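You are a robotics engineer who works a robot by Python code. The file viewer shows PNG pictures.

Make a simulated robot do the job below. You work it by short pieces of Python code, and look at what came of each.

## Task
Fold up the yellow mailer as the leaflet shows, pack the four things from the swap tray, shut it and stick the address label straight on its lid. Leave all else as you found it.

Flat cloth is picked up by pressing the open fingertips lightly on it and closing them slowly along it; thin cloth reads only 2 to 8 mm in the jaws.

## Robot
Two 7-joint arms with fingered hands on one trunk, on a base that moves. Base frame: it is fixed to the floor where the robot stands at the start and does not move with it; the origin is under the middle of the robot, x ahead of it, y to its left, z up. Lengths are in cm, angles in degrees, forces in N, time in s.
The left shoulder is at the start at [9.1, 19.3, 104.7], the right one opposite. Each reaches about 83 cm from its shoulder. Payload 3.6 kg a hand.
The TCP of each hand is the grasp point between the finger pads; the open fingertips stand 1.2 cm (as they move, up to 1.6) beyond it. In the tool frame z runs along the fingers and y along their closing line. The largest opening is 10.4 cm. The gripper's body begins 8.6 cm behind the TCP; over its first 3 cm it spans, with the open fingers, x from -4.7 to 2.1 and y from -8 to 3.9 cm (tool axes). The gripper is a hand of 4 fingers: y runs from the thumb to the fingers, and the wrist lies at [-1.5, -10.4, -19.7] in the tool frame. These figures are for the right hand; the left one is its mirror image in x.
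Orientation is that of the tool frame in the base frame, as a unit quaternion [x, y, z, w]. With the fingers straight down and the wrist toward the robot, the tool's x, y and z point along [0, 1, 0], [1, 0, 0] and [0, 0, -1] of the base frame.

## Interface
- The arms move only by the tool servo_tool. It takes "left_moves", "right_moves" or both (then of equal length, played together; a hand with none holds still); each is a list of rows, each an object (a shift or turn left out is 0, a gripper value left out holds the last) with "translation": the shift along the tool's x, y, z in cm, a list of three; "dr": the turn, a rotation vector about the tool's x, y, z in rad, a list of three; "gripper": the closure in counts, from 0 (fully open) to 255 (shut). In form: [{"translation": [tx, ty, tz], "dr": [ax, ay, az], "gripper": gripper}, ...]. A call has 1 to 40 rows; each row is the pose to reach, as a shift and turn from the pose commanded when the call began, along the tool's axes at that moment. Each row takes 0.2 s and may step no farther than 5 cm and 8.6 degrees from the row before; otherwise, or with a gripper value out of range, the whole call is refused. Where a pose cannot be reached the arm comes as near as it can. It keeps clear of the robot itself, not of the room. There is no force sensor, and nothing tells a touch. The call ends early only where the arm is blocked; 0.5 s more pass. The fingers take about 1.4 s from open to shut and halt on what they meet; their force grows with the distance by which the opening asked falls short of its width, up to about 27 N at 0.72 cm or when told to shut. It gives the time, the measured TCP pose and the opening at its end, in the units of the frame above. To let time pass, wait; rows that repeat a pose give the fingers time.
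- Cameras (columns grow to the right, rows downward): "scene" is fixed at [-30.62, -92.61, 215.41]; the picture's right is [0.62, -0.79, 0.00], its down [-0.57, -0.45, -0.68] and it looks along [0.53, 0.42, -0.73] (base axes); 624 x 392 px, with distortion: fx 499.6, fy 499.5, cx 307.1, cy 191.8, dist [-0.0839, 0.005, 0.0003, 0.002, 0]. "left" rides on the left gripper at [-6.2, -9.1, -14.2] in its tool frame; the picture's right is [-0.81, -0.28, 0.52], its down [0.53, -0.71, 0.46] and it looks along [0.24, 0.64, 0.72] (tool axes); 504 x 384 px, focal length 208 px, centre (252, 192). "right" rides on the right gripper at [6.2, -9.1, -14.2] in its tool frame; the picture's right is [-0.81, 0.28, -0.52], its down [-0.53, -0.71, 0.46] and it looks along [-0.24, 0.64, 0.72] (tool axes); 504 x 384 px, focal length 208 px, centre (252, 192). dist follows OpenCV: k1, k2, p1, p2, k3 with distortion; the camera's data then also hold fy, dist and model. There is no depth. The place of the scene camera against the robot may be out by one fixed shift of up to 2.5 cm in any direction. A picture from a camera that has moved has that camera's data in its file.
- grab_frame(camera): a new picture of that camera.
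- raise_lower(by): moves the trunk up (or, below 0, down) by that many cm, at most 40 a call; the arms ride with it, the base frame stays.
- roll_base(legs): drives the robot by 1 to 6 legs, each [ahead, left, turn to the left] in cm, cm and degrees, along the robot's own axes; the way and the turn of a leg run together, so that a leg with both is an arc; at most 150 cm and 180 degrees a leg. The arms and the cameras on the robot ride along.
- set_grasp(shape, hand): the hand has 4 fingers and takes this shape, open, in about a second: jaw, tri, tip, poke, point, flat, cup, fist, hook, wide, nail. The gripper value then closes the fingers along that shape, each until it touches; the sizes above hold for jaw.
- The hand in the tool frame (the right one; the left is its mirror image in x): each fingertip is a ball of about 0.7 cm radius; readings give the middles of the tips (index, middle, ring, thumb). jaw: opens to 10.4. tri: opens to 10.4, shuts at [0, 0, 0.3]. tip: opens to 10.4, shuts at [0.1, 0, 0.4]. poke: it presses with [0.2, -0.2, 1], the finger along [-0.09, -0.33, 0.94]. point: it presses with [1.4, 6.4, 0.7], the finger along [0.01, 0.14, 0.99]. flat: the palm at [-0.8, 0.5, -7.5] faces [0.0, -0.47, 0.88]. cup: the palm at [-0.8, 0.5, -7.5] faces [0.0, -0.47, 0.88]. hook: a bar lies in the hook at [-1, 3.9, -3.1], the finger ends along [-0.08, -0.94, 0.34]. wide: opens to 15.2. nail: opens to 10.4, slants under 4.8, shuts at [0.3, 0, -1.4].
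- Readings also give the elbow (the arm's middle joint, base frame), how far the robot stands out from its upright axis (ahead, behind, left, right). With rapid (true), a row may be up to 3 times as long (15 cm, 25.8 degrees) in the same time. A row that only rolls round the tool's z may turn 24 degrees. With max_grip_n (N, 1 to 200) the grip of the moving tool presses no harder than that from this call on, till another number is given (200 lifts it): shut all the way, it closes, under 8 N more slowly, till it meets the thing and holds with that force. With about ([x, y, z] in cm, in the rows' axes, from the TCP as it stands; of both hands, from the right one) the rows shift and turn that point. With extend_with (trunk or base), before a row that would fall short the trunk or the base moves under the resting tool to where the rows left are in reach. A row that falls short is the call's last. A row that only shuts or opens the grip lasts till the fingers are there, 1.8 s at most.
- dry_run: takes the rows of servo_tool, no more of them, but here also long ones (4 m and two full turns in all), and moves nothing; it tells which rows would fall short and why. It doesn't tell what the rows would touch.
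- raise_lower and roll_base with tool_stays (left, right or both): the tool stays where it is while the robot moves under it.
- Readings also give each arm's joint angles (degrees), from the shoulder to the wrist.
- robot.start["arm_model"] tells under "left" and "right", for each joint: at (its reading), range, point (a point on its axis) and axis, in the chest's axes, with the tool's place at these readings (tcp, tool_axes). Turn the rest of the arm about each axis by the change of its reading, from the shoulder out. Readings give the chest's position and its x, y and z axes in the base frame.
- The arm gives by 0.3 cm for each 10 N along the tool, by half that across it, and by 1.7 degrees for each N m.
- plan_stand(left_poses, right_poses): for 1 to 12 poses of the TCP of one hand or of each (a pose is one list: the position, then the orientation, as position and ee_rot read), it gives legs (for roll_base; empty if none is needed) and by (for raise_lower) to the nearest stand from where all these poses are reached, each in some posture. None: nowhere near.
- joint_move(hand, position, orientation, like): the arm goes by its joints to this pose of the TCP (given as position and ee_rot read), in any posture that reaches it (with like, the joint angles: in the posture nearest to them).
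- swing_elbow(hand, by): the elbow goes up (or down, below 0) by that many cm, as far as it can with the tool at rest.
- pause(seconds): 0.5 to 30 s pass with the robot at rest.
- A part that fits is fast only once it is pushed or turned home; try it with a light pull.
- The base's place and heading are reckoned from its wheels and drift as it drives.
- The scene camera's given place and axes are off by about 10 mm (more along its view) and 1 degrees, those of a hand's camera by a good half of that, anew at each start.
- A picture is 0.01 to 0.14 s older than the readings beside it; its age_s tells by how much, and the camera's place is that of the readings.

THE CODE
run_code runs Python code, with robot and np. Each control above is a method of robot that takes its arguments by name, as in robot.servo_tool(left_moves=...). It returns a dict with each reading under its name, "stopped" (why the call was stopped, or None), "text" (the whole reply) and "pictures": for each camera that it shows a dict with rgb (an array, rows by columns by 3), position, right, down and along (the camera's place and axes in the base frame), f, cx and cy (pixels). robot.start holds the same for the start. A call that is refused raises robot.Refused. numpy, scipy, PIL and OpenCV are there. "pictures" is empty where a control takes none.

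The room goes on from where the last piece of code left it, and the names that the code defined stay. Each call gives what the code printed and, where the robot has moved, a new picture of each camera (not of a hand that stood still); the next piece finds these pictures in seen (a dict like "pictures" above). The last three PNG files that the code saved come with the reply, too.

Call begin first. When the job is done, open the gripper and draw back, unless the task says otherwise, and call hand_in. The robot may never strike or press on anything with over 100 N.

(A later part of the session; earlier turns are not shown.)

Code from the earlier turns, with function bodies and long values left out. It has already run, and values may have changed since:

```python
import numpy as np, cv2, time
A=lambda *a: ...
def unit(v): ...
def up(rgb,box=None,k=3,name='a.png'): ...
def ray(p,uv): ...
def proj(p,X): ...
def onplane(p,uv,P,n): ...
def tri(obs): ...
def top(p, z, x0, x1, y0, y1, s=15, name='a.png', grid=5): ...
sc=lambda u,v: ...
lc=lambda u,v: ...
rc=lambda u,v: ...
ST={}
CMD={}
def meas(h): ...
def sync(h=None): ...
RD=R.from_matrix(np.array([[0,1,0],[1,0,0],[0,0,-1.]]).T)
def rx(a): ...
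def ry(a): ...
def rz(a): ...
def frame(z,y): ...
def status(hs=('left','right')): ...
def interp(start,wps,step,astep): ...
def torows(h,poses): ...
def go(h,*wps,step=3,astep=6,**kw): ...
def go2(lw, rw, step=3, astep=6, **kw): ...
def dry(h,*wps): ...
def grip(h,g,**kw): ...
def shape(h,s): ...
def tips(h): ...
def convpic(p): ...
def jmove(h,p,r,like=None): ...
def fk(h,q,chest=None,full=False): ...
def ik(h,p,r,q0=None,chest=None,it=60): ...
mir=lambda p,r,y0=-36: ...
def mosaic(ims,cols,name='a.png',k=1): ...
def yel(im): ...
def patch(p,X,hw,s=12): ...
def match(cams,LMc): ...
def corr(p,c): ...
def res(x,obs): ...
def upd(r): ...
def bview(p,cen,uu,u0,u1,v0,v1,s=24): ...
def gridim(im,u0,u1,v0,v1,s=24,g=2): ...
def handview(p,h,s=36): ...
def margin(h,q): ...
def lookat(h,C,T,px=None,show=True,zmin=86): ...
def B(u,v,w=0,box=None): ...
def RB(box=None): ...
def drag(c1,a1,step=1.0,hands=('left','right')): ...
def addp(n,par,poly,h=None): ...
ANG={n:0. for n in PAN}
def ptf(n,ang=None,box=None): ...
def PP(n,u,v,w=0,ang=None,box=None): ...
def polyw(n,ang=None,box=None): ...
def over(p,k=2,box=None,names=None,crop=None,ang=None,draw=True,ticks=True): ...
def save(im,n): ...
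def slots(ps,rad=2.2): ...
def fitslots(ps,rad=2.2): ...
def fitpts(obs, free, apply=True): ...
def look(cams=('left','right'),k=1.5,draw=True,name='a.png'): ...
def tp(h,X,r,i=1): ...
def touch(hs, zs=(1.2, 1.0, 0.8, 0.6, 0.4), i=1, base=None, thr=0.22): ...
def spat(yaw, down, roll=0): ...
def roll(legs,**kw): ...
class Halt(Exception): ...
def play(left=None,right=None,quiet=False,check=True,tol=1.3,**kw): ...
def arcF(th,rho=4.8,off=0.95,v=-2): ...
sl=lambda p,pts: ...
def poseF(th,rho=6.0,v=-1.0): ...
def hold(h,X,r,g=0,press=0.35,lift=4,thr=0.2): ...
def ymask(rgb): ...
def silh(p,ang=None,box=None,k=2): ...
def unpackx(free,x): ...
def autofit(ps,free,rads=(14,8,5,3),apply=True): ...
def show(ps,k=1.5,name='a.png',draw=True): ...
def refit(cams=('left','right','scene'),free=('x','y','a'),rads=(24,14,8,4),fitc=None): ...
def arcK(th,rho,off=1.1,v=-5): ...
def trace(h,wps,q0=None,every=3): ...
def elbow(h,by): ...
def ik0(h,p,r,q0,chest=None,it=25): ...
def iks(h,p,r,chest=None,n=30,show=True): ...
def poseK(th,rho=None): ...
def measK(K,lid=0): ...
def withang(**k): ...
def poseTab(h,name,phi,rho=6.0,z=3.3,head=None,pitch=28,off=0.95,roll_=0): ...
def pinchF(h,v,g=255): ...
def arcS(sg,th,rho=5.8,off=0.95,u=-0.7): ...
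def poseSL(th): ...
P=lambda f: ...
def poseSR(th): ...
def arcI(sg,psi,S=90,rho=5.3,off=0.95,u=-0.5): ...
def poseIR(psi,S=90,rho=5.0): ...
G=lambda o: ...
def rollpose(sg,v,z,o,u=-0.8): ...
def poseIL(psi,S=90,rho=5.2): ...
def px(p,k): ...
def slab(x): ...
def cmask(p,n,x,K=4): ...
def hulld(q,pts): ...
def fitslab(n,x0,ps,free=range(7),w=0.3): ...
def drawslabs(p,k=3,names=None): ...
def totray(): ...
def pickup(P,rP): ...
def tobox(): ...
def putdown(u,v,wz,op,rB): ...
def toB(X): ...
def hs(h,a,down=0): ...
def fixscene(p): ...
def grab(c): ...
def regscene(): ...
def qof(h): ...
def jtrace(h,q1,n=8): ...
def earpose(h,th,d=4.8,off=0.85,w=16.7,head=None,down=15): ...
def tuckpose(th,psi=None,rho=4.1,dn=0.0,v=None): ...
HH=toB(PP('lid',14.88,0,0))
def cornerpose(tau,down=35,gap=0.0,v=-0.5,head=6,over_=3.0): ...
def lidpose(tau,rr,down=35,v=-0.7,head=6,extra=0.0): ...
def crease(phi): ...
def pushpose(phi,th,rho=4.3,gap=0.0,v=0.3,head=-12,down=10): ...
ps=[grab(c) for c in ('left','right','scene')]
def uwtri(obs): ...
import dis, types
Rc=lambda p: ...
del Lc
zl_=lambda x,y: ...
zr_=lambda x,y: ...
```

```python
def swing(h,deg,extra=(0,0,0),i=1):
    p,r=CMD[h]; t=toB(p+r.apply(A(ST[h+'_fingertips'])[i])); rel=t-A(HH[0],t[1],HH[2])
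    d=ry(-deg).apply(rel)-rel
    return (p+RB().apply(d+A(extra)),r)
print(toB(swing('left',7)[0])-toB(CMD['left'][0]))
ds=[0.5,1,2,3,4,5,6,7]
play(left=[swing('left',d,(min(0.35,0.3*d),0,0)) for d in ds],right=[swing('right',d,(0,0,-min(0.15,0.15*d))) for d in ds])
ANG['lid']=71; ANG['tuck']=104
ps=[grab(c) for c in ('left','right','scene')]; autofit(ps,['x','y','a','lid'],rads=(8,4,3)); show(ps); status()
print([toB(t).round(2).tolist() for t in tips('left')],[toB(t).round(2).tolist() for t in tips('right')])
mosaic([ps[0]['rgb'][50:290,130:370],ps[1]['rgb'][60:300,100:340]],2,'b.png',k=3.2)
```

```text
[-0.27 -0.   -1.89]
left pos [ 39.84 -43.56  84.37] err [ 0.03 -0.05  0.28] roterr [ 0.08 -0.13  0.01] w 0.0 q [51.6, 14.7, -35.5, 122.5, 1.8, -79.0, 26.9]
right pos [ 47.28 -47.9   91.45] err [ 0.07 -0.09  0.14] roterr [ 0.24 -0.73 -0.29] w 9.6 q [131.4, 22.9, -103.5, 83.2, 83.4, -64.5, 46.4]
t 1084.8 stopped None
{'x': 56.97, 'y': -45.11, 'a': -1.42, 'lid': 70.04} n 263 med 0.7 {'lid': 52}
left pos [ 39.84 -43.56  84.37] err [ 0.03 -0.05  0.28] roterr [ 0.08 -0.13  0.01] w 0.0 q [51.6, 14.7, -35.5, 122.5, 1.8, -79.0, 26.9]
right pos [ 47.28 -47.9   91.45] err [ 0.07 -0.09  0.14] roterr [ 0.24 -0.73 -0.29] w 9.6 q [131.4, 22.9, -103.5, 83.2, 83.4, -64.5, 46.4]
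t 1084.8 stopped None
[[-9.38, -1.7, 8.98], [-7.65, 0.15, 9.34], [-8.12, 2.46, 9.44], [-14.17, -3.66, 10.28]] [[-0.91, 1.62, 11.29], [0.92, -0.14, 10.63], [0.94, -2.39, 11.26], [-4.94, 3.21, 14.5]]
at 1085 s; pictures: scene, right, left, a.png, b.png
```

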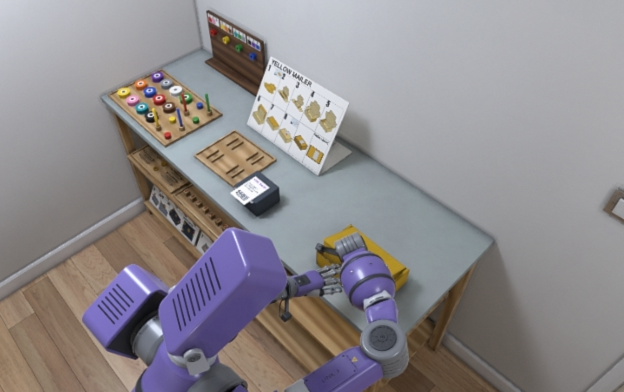

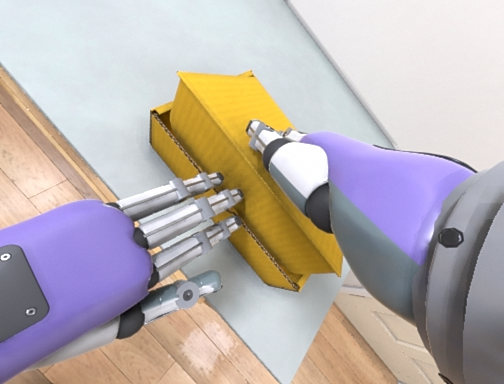

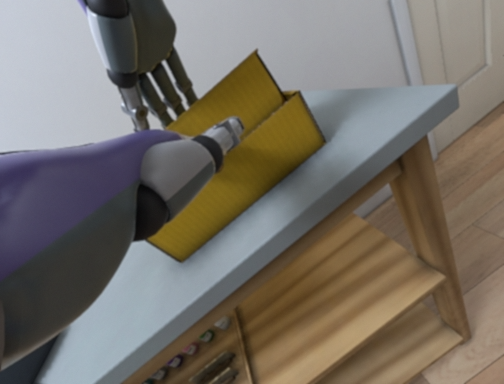

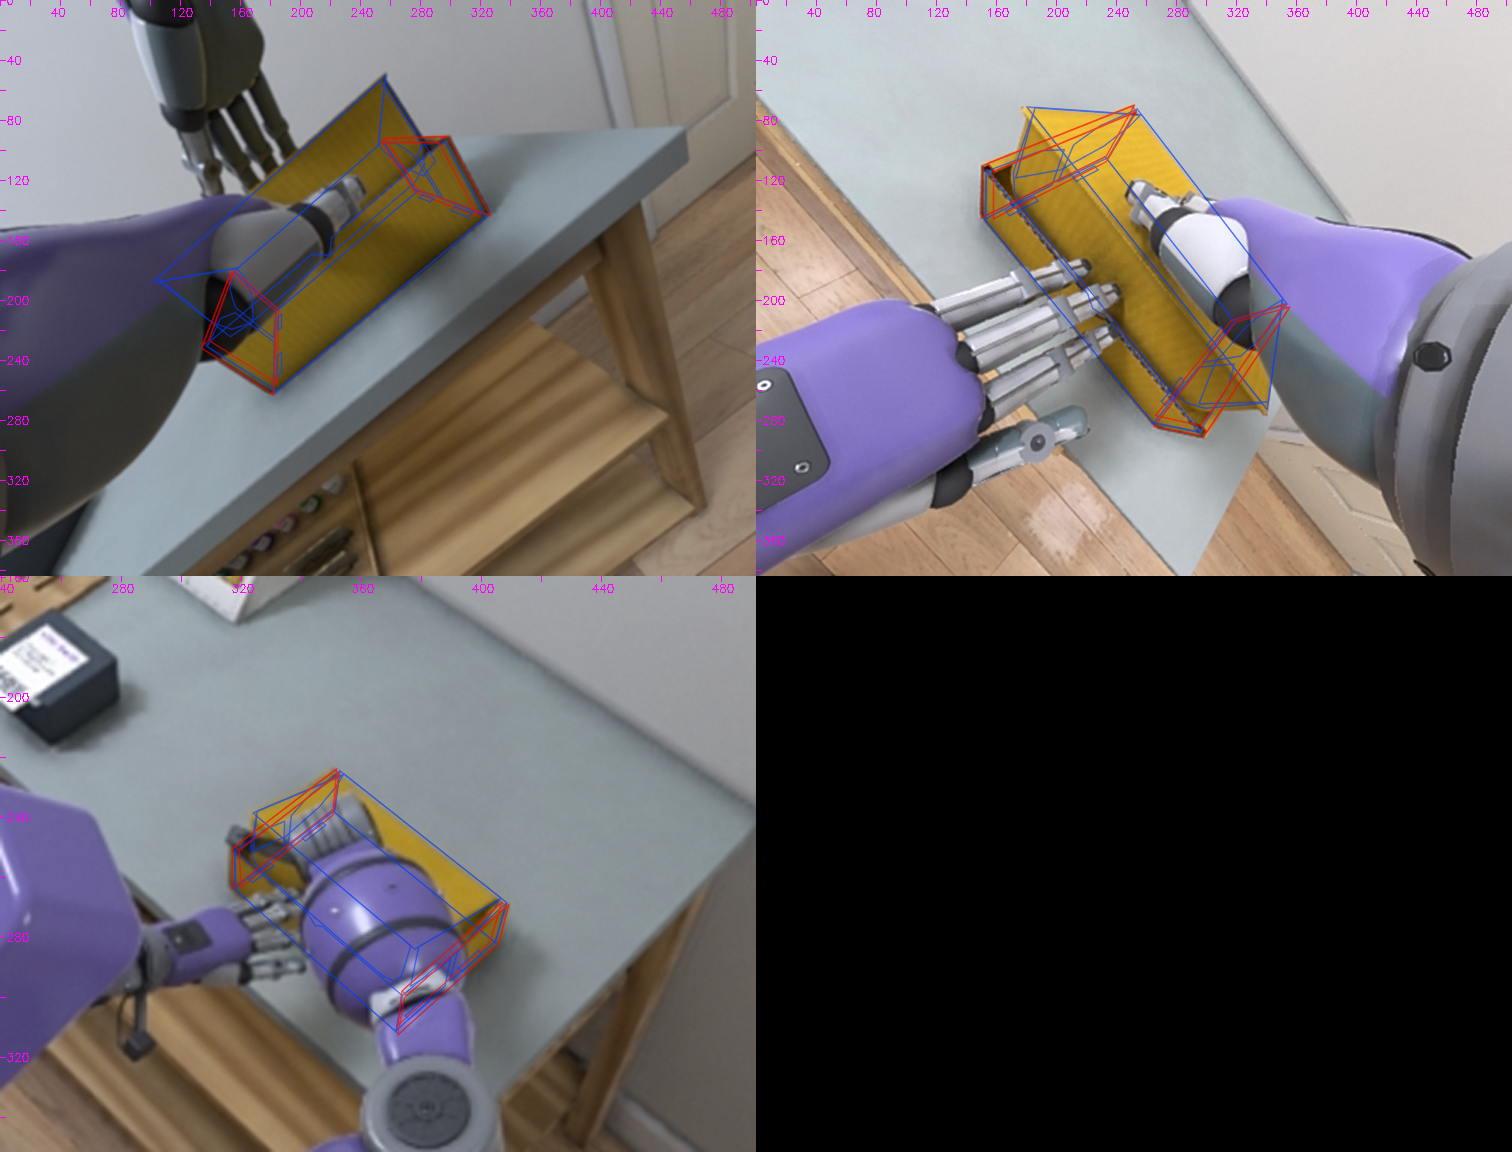

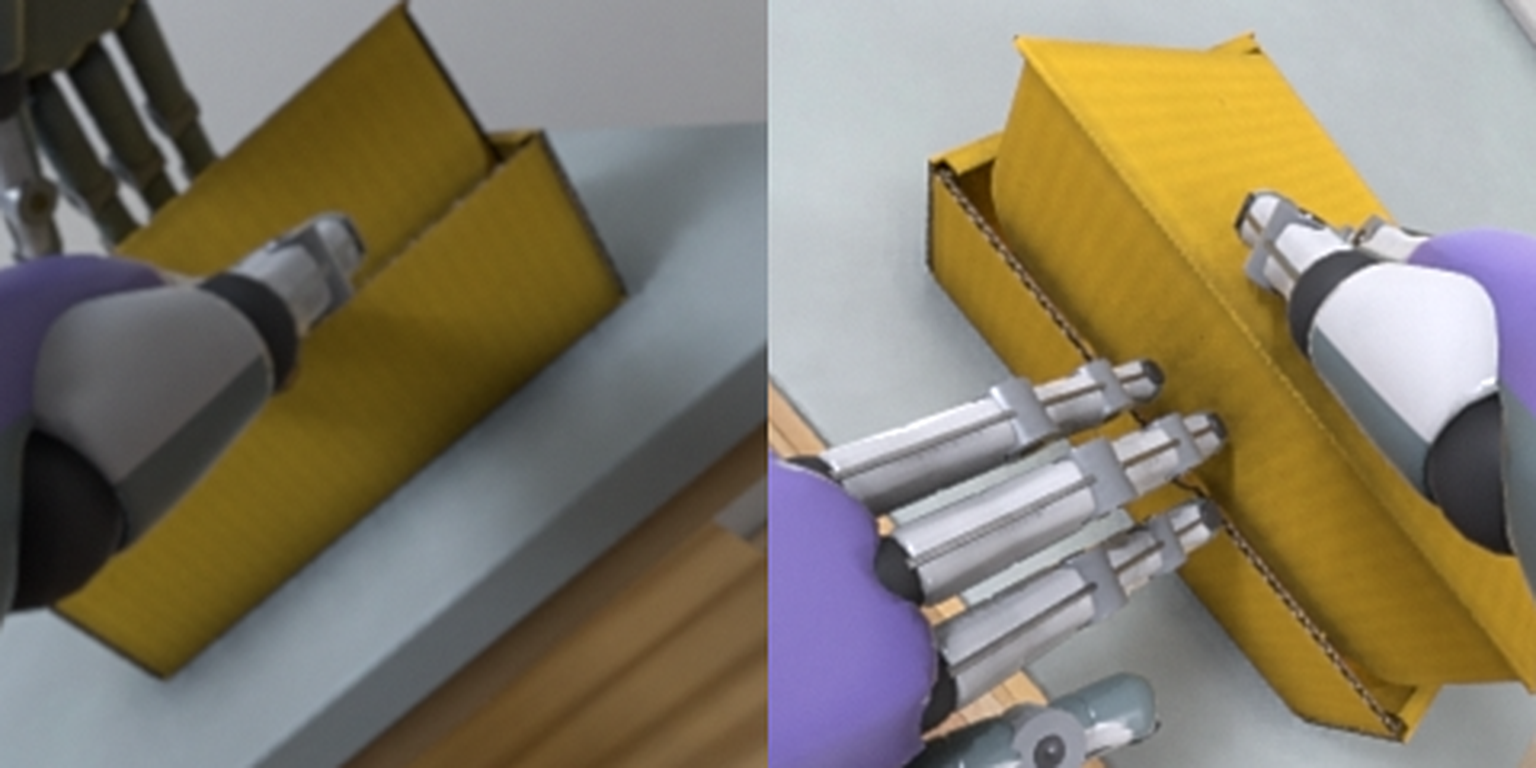

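```python
ds=[1,2,3]
play(left=[swing('left',d,(-0.05*d,0,0.1*d)) for d in ds],right=[swing('right',d) for d in ds],quiet=True)
p,r=CMD['left']
go('left',(p+RB().apply((-1.2,0,0.1)),r),(p+RB().apply((-3,1,1)),r),step=0.6,quiet=True)
play(right=[swing('right',d) for d in np.arange(1,12.1,1)])
ANG['lid']=84; ANG['tuck']=94
ps=[grab(c) for c in ('left','right','scene')]; autofit(ps,['x','y','a','lid'],rads=(8,4,3)); show(ps); status()
print([toB(t).round(2).tolist() for t in tips('right')])
mosaic([ps[0]['rgb'][50:290,130:370],ps[1]['rgb'][60:300,100:340]],2,'b.png',k=3.2)
```

```text
right pos [ 46.63 -47.76  89.38] err [0.   0.04 0.03] roterr [ 0.08 -0.35 -0.19] w 0.0 q [130.9, 23.0, -105.8, 85.1, 82.1, -62.4, 48.6]
t 1090.7 stopped None
{'x': 56.89, 'y': -45.1, 'a': -1.47, 'lid': 84.94} n 291 med 0.39 {'lid': 47}
left pos [ 36.81 -42.56  84.64] err [ 0.2  -0.13  0.07] roterr [-0.06  0.05 -0.09] w 0.0 q [48.2, 16.8, -35.0, 129.7, 1.4, -82.4, 27.2]
right pos [ 46.63 -47.76  89.38] err [0.   0.04 0.03] roterr [ 0.08 -0.35 -0.19] w 0.0 q [130.9, 23.0, -105.8, 85.1, 82.1, -62.4, 48.6]
t 1090.7 stopped None
[[-1.39, 1.72, 9.07], [-0.03, -0.2, 8.27], [0.38, -2.26, 9.12], [-5.49, 3.33, 12.38]]
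at 1091 s; pictures: scene, right, left, a.png, b.png
```

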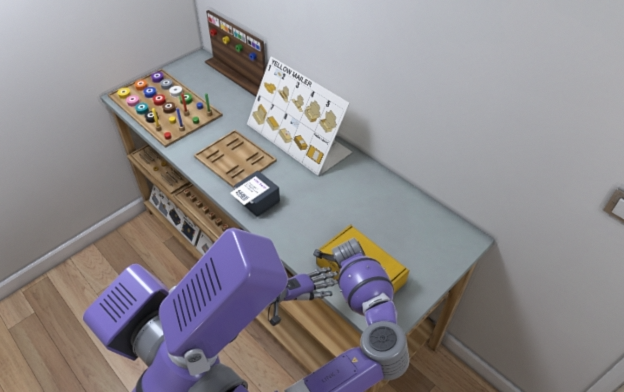

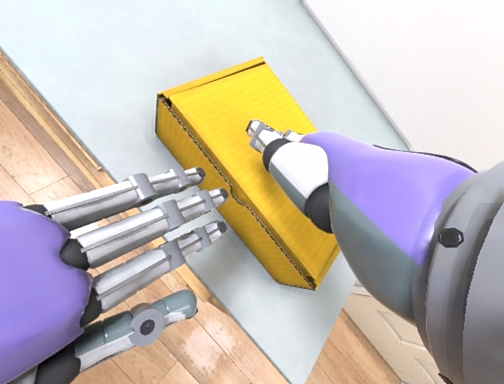

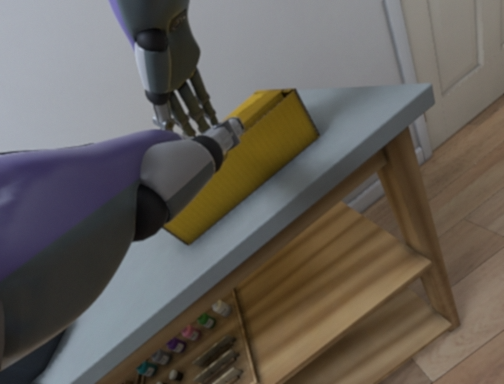

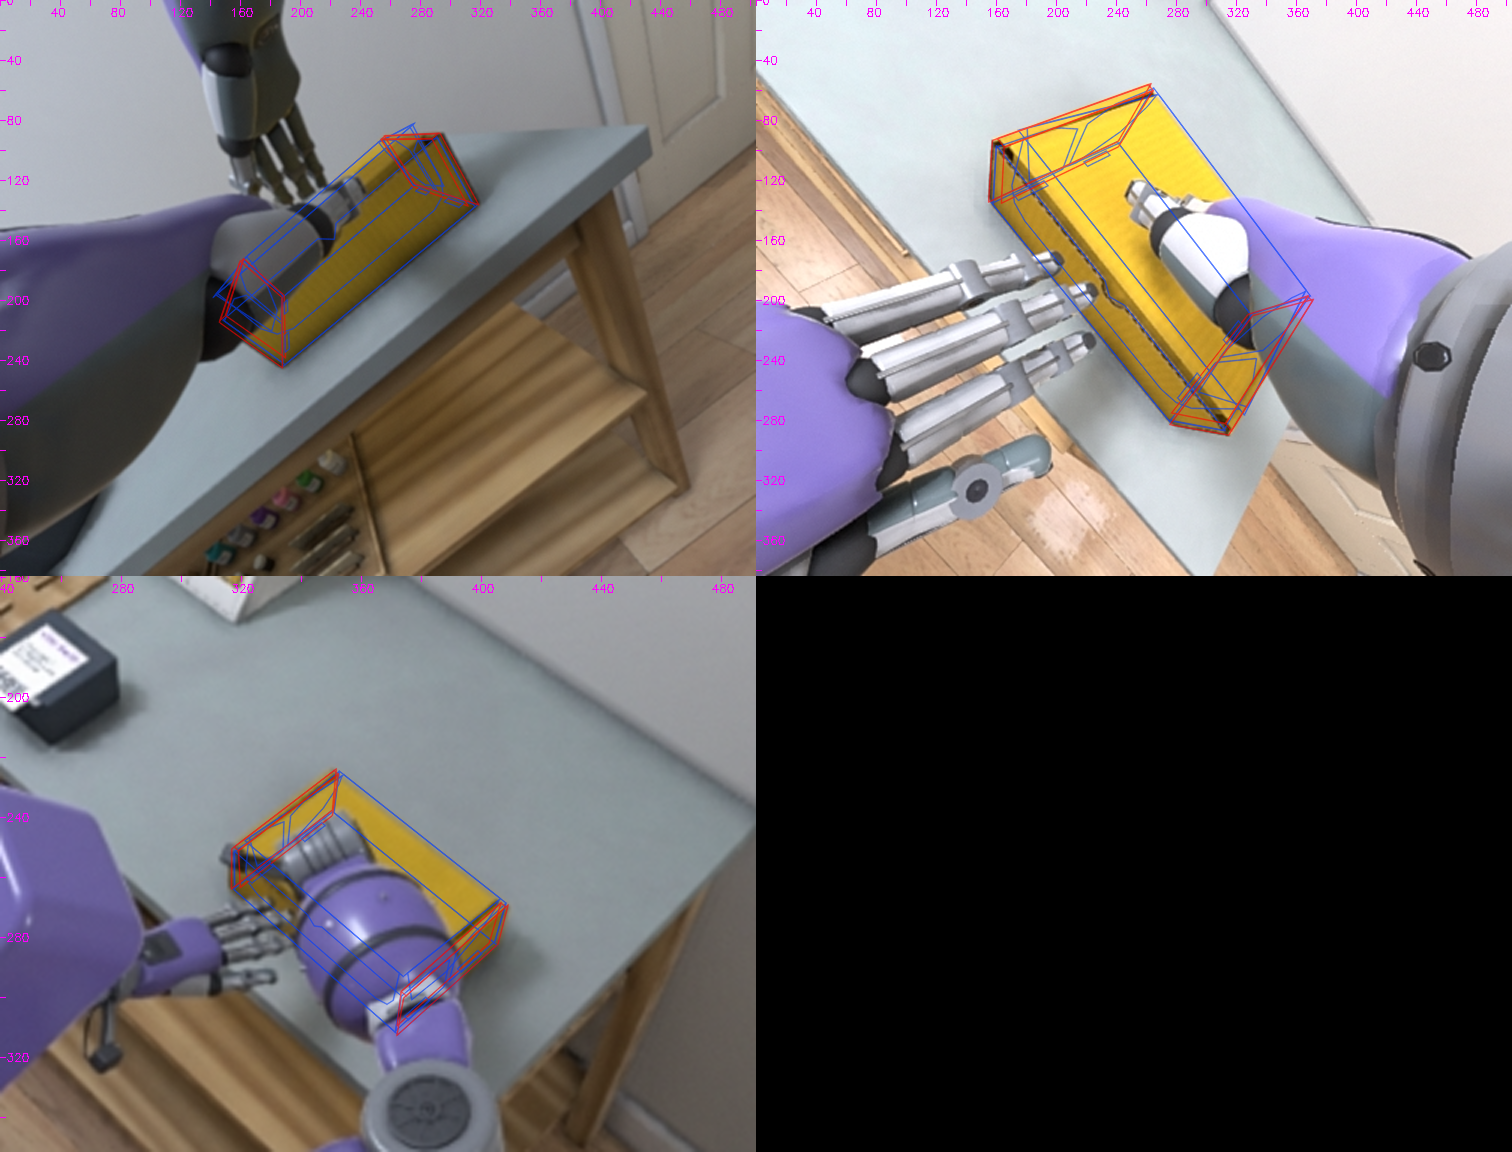

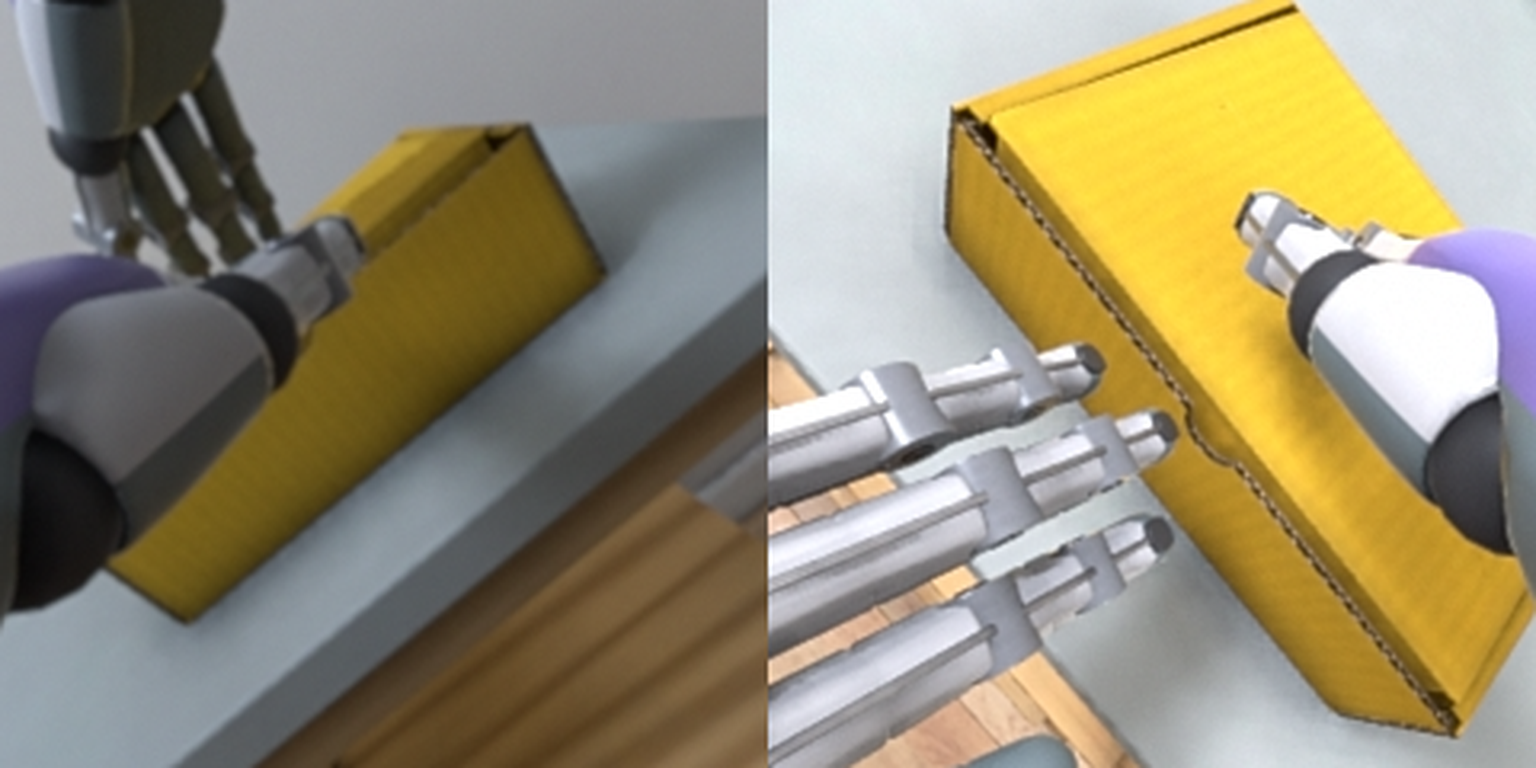

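```python
p,r=CMD['right']
for dz in (0.2,0.4,0.6):
    go('right',(p-A(0,0,dz),r),quiet=True); print(toB(tips('right')[1]).round(2),(meas('right')[0]-CMD['right'][0]).round(2))
upd(robot.pause(seconds=10)); print(toB(tips('right')[1]).round(2))
pa=[grab(c) for c in ('left','right')]
go('right',(p+A(0,0,0.5),r),(p+A(0,0,3),r),step=0.4,quiet=True)
upd(robot.pause(seconds=3))
ANG['lid']=91; ANG['tuck']=87
ps=[grab(c) for c in ('left','right','scene')]; show(ps); status()
mosaic([pa[0]['rgb'][60:180,220:340],ps[0]['rgb'][60:180,220:340],pa[1]['rgb'][50:170,130:250],ps[1]['rgb'][60:180,130:250]],2,'b.png',k=5)
```

```text
[0.62 0.2  8.75] [-0.   -0.02 -0.02]
[ 0.22 -0.08  8.36] [-0.01  0.01  0.21]
[ 0.32 -0.05  8.15] [-0.03  0.01  0.19]
[0.28 0.   7.77]
left pos [ 36.83 -42.56  84.63] err [ 0.22 -0.13  0.06] roterr [-0.06  0.05 -0.09] w 0.0 q [48.2, 16.8, -35.0, 129.7, 1.4, -82.4, 27.2]
right pos [ 46.63 -47.85  92.23] err [-0.01 -0.05 -0.12] roterr [-0.05 -0.12 -0.1 ] w 0.0 q [132.9, 23.2, -103.3, 84.5, 84.7, -65.8, 46.6]
t 1107.9 stopped None
at 1108 s; pictures: scene, right, a.png, b.png
```

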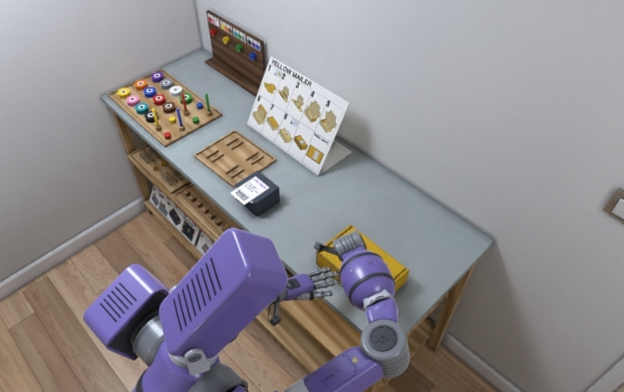

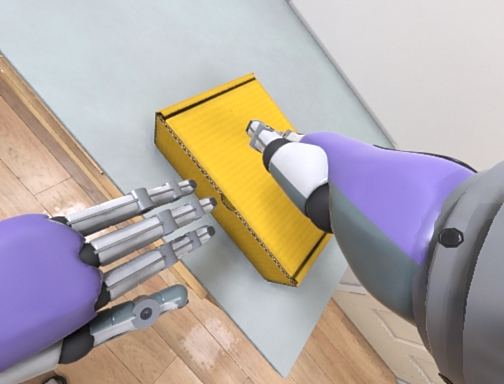

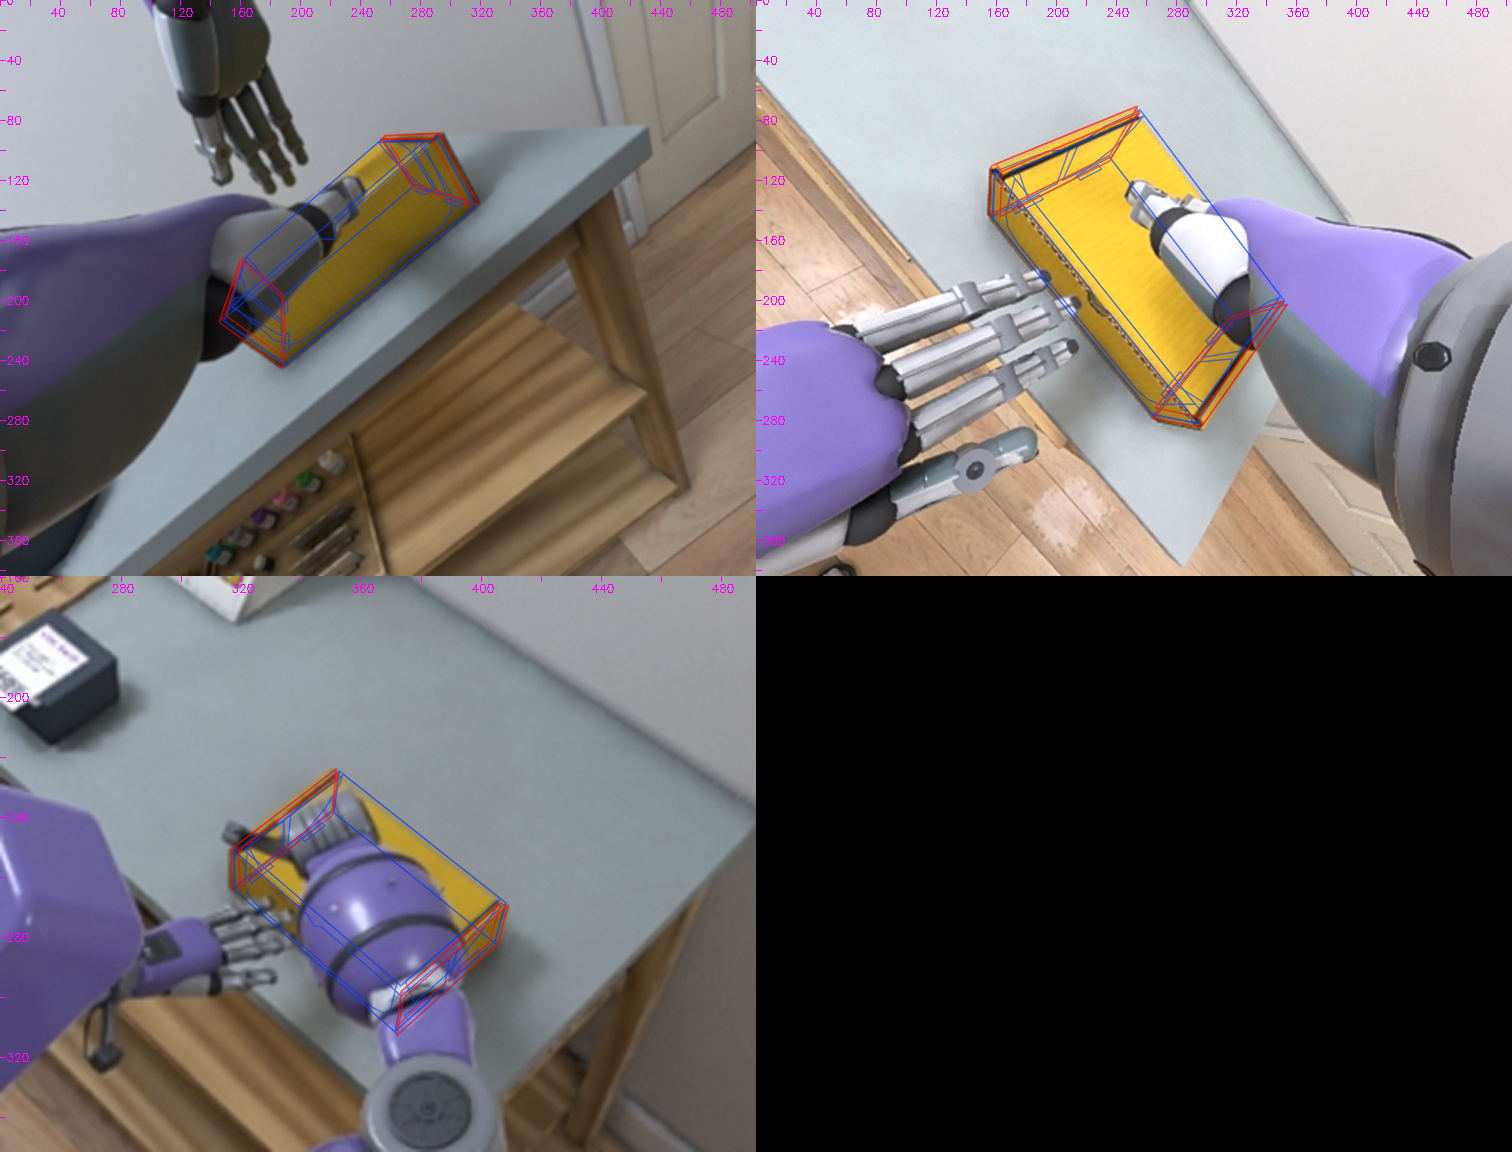

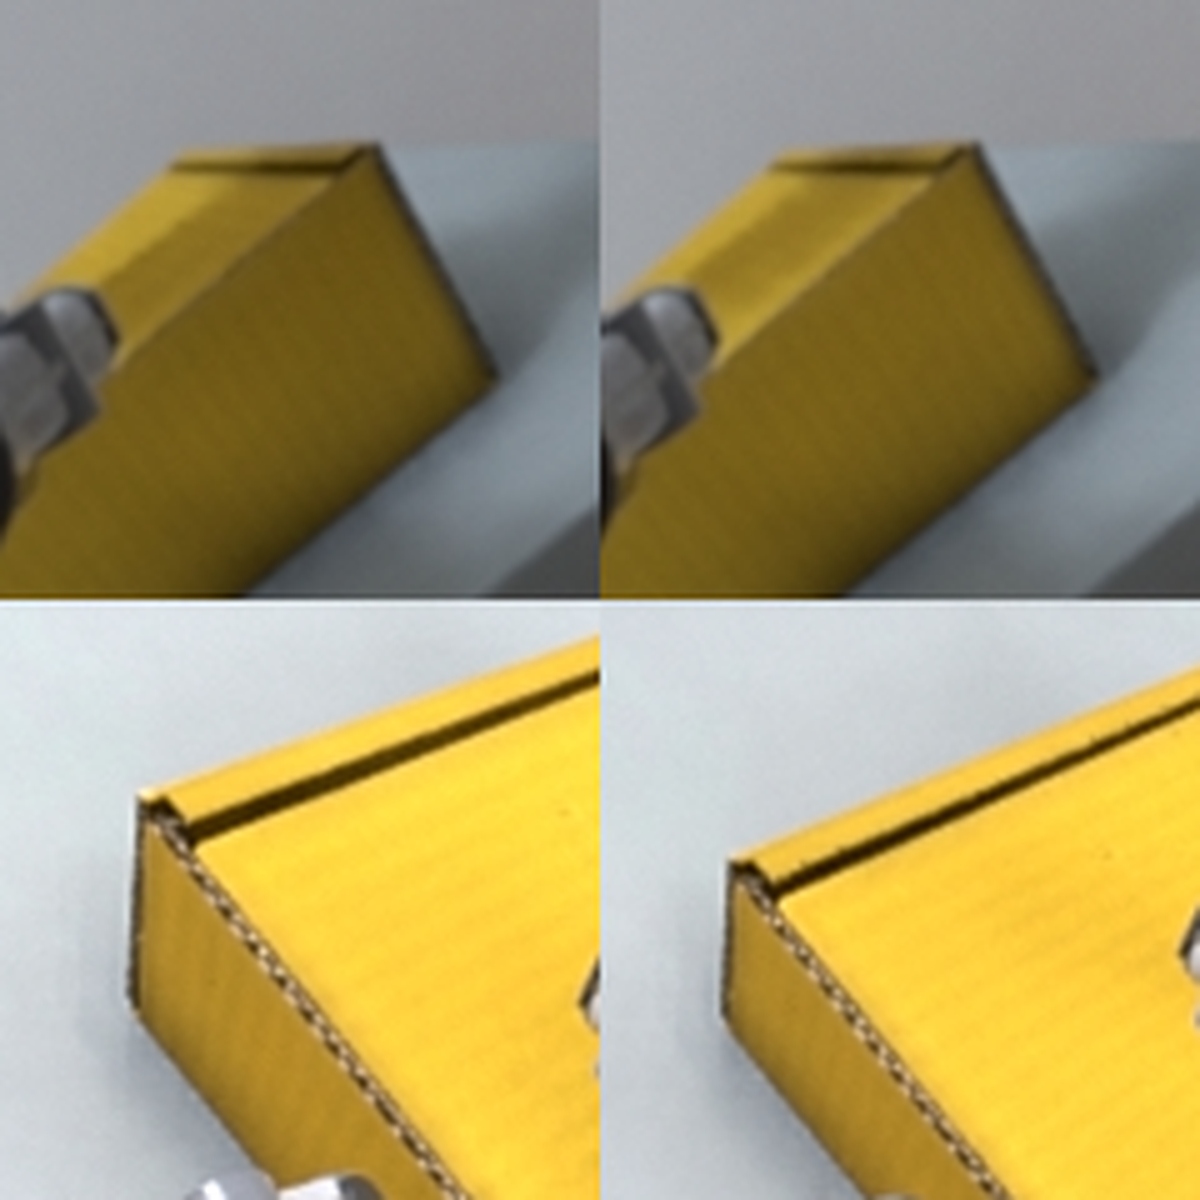

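```python
p,r=CMD['left']
go('left',(p+A(0,15,3),RB()*spat(-20,12)),((42,-20,100),rz(-15)*ry(-10)*RD),step=3,astep=5)
go('right',(CMD['right'][0]+A(0,-4,8),None),((48,-56,102),rz(10)*ry(-5)*RD),step=3,astep=5)
shape('left','jaw'); shape('right','jaw'); upd(robot.pause(seconds=1)); sync(); status()
ps=[grab(c) for c in ('left','right','scene')]; autofit(ps,['x','y','a'],rads=(8,4,3)); show(ps,draw=False)
```

```text
left pos [ 41.91 -20.12 100.15] err [-0.09 -0.12  0.15] roterr [-0.09  0.16 -0.08] w 0.0 q [74.1, 45.8, -11.6, 114.4, 55.8, -90.8, 13.8]
t 1110.7 stopped None
right pos [ 47.81 -55.92 101.92] err [-0.19  0.08 -0.08] roterr [ 0.12  0.07 -0.2 ] w 0.0 q [143.9, 41.4, -103.3, 104.3, 70.2, -64.6, 62.6]
t 1112.8 stopped None
left pos [ 41.88 -20.11 100.14] err [0. 0. 0.] roterr [0. 0. 0.] w 9.89 q [74.2, 45.9, -11.6, 114.6, 55.8, -90.9, 13.9]
right pos [ 47.8  -55.93 101.93] err [0. 0. 0.] roterr [0. 0. 0.] w 10.39 q [143.9, 41.3, -103.2, 104.2, 70.5, -64.7, 62.3]
t 1115.7 stopped None
{'x': 56.82, 'y': -45.1, 'a': -1.31} n 400 med 0.44 {}
at 1116 s; pictures: scene, right, left, a.png
```

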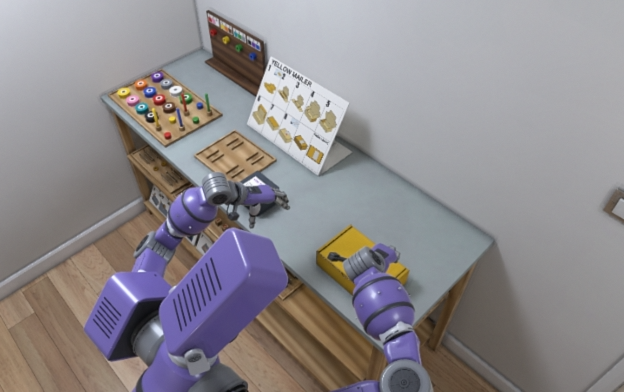

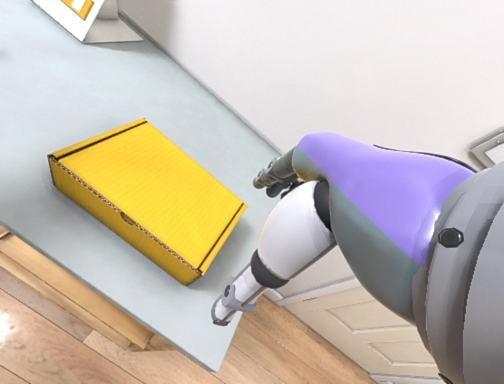

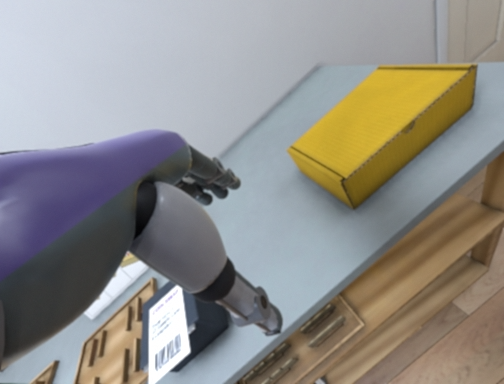

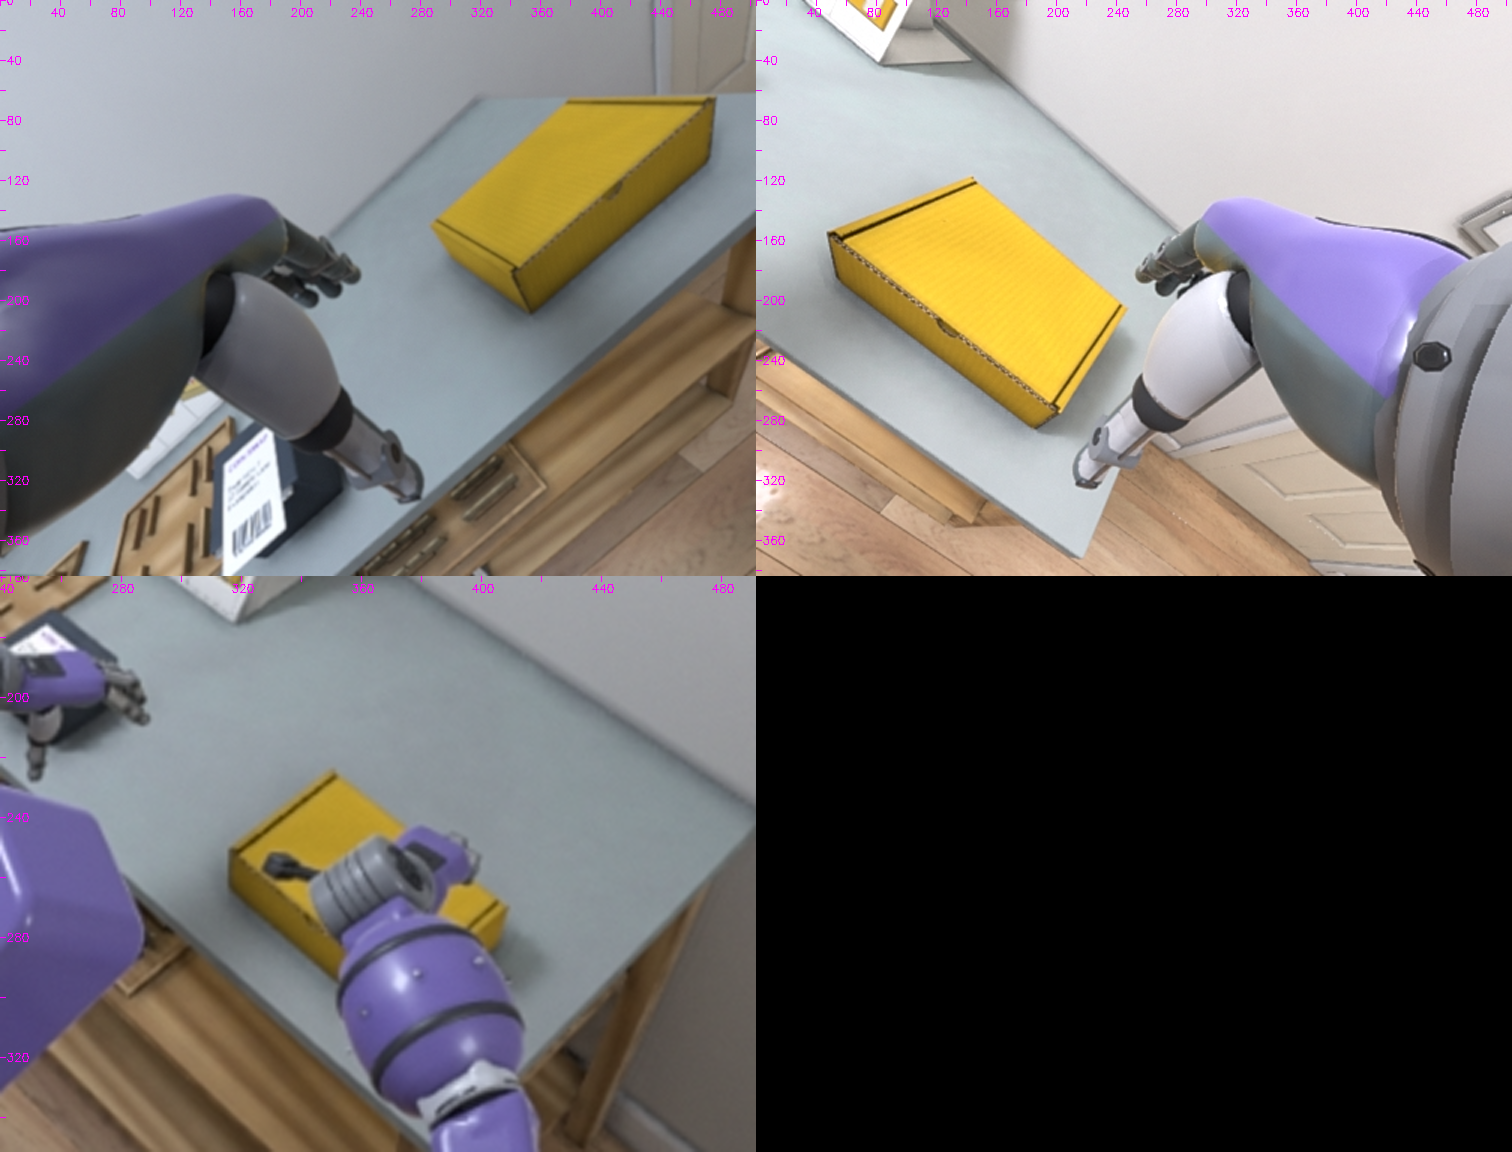

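```python
go('left',((40,-20,104),rz(-5)*ry(-10)*RD),quiet=True)
roll([[0,28,-2.5]]); status()
go2([((46,13,98),rz(-10)*ry(-10)*RD,G(3))],[((47,-14,98),rz(25)*ry(-15)*RD,G(3))],step=2.5,astep=5)
upd(robot.pause(seconds=0.5))
D1=grab('left'); D2=grab('right')
up(D1['rgb'],None,2.5,'a.png'); up(D2['rgb'],None,2.5,'b.png')
```

```text
base [-15.61, -18.48, -7.0] None
left pos [ 40.65   5.63 103.81] err [0. 0. 0.] roterr [0. 0. 0.] w 9.89 q [80.5, 46.1, -13.2, 120.0, 51.5, -101.1, 26.6]
right pos [ 47.   -30.73 101.95] err [0. 0. 0.] roterr [0. 0. 0.] w 10.39 q [143.9, 41.3, -103.2, 104.2, 70.5, -64.7, 62.3]
t 1119.4 stopped None
left pos [45.97 12.68 98.16] err [-0.03 -0.32  0.16] roterr [-0.08  0.08  0.38] w 3.13 q [72.2, 48.9, -9.2, 103.3, 53.4, -84.4, 8.9]
right pos [ 47.09 -14.32  97.95] err [ 0.09 -0.32 -0.05] roterr [-0.01  0.12  0.08] w 2.96 q [135.0, 23.2, -102.4, 101.0, 52.0, -53.9, 71.2]
t 1121.8 stopped None
at 1122 s; pictures: scene, right, left, a.png, b.png
```

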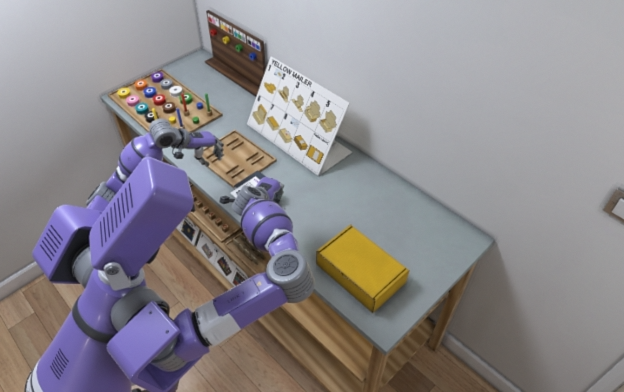

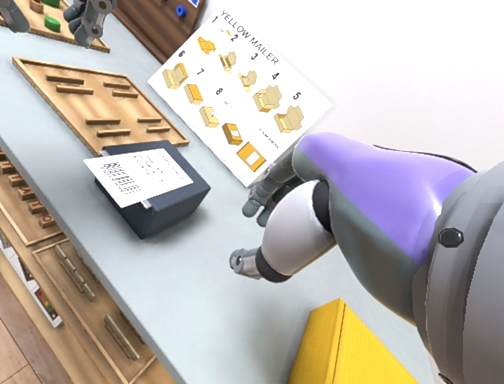

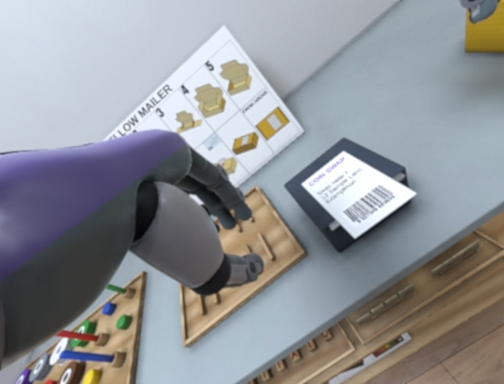

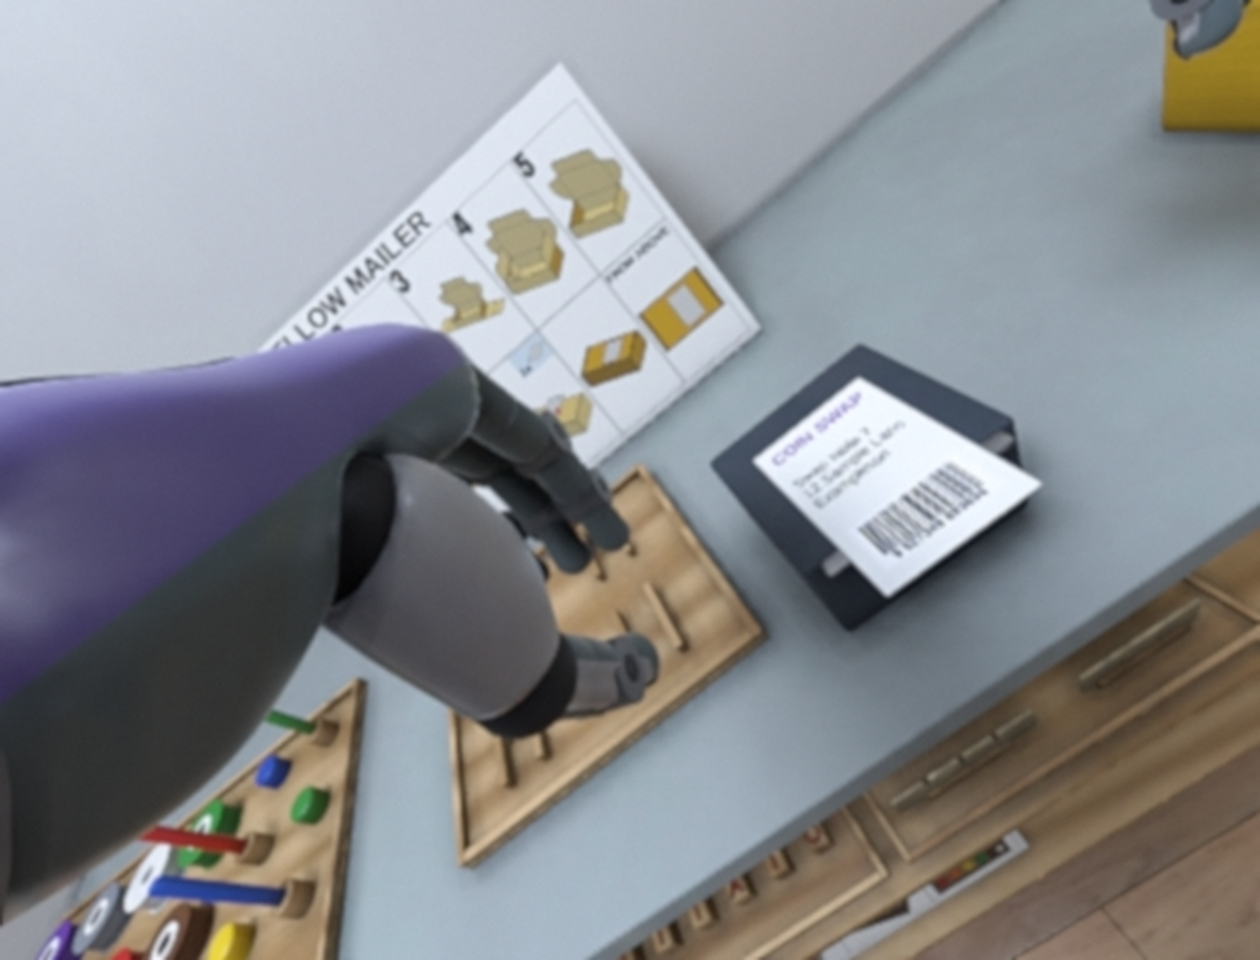

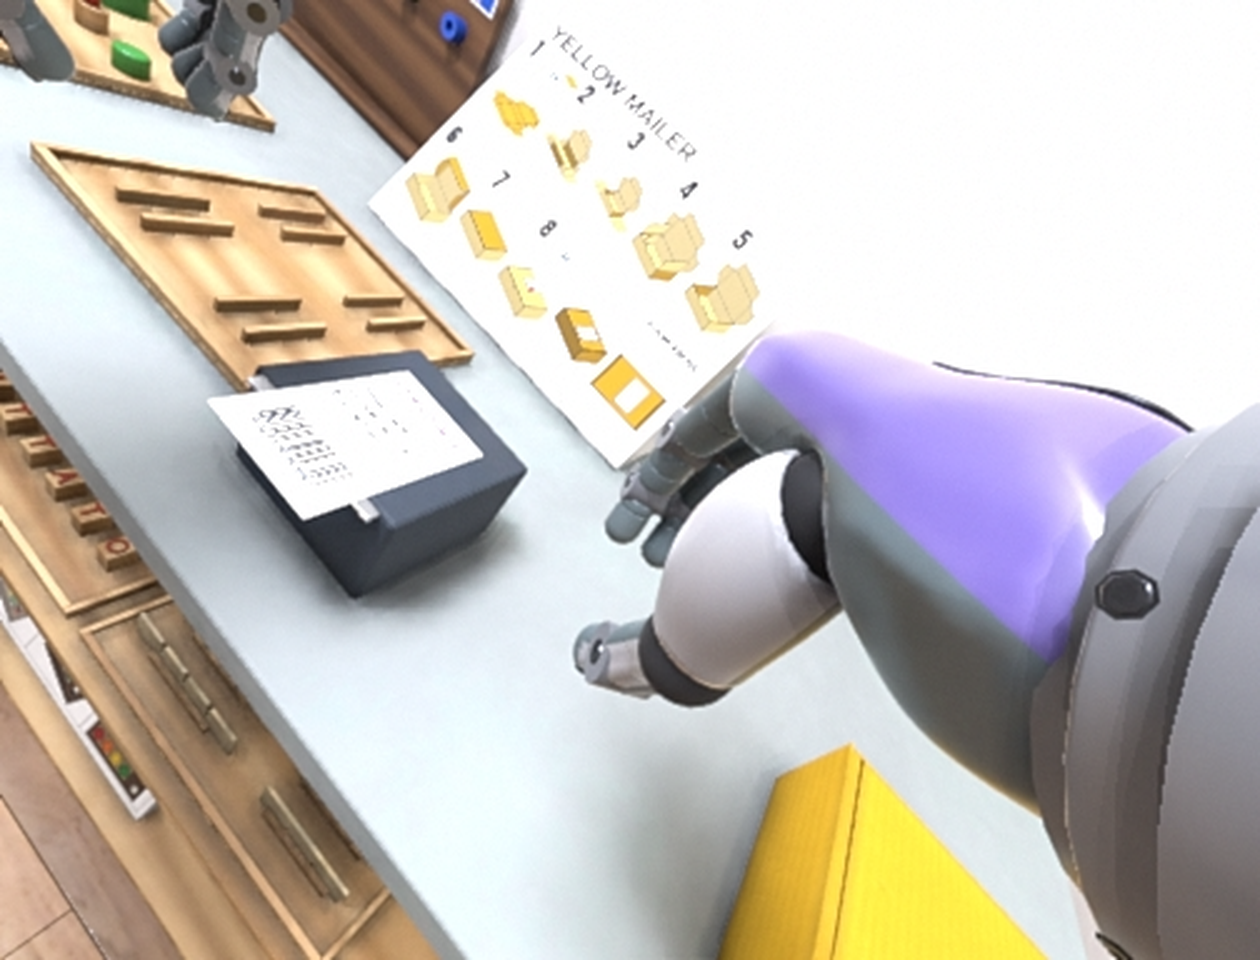

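```python
def t2(a,b): 
    X,e=tri([(D1,px(a,2.5)),(D2,px(b,2.5))]); print(X.round(2),e); return X
print('label'); LB=np.array([t2(a,b) for a,b in [((753,460),(409,370)),((860,376),(484,456)),((1043,484),(304,520)),((888,597),(207,399))]])
print('size',np.linalg.norm(LB[0]-LB[1]),np.linalg.norm(LB[2]-LB[3]),np.linalg.norm(LB[0]-LB[3]),np.linalg.norm(LB[1]-LB[2]))
print('block'); [t2(a,b) for a,b in [((711,464),(418,351)),((862,344),(527,469)),((1012,417),(387,527)),((806,575),(258,367))]]
print('bar'); [t2(a,b) for a,b in [((826,570),(250,383)),((1012,438),(370,520))]]
print('leaflet'); FA=np.array([t2(a,b) for a,b in [((640,316),(617,354)),((698,266),(665,400)),((723,301),(638,430)),((668,349),(591,384))]])
Tl=FA.mean(0); p,r=lookat('right',Tl+A(-14,-2,10),Tl,px=(140,150),zmin=90)
```

```text
label
[57.36  5.14 87.6 ] [0.04, 0.04]
[57.22 -2.62 87.57] [0.0, 0.0]
[45.79 -2.42 87.44] [0.03, 0.03]
[45.83  5.26 87.53] [0.07, 0.07]
size 7.762483129932989 7.682622001827987 11.525467153902307 11.429882905510404
block
[59.92  7.16 87.14] [0.01, 0.01]
[59.56 -4.57 87.39] [0.05, 0.05]
[48.9  -4.37 87.5 ] [0.13, 0.13]
[49.28  7.24 87.17] [0.06, 0.06]
bar
[48.63  6.38 87.1 ] [0.16, 0.16]
[48.36 -3.62 87.34] [0.03, 0.03]
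leaflet
[82.1   2.95 87.96] [0.1, 0.1]
[81.86 -4.13 88.15] [0.01, 0.01]
[80.75 -4.22 84.15] [0.04, 0.04]
[80.52  2.78 84.12] [0.09, 0.09]
Traceback (most recent call last):
  File "code151", line 8, in <module>
    Tl=FA.mean(0); p,r=lookat('right',Tl+A(-14,-2,10),Tl,px=(140,150),zmin=90)
                       ~~~~~~^^^^^^^^^^^^^^^^^^^^^^^^^^^^^^^^^^^^^^^^^^^^^^^^^
  File "code16", line 18, in lookat
    return out[0][1],out[0][2]
           ~~~^^^
IndexError: list index out of range
at 1122 s; pictures: none, as the robot has not moved
```

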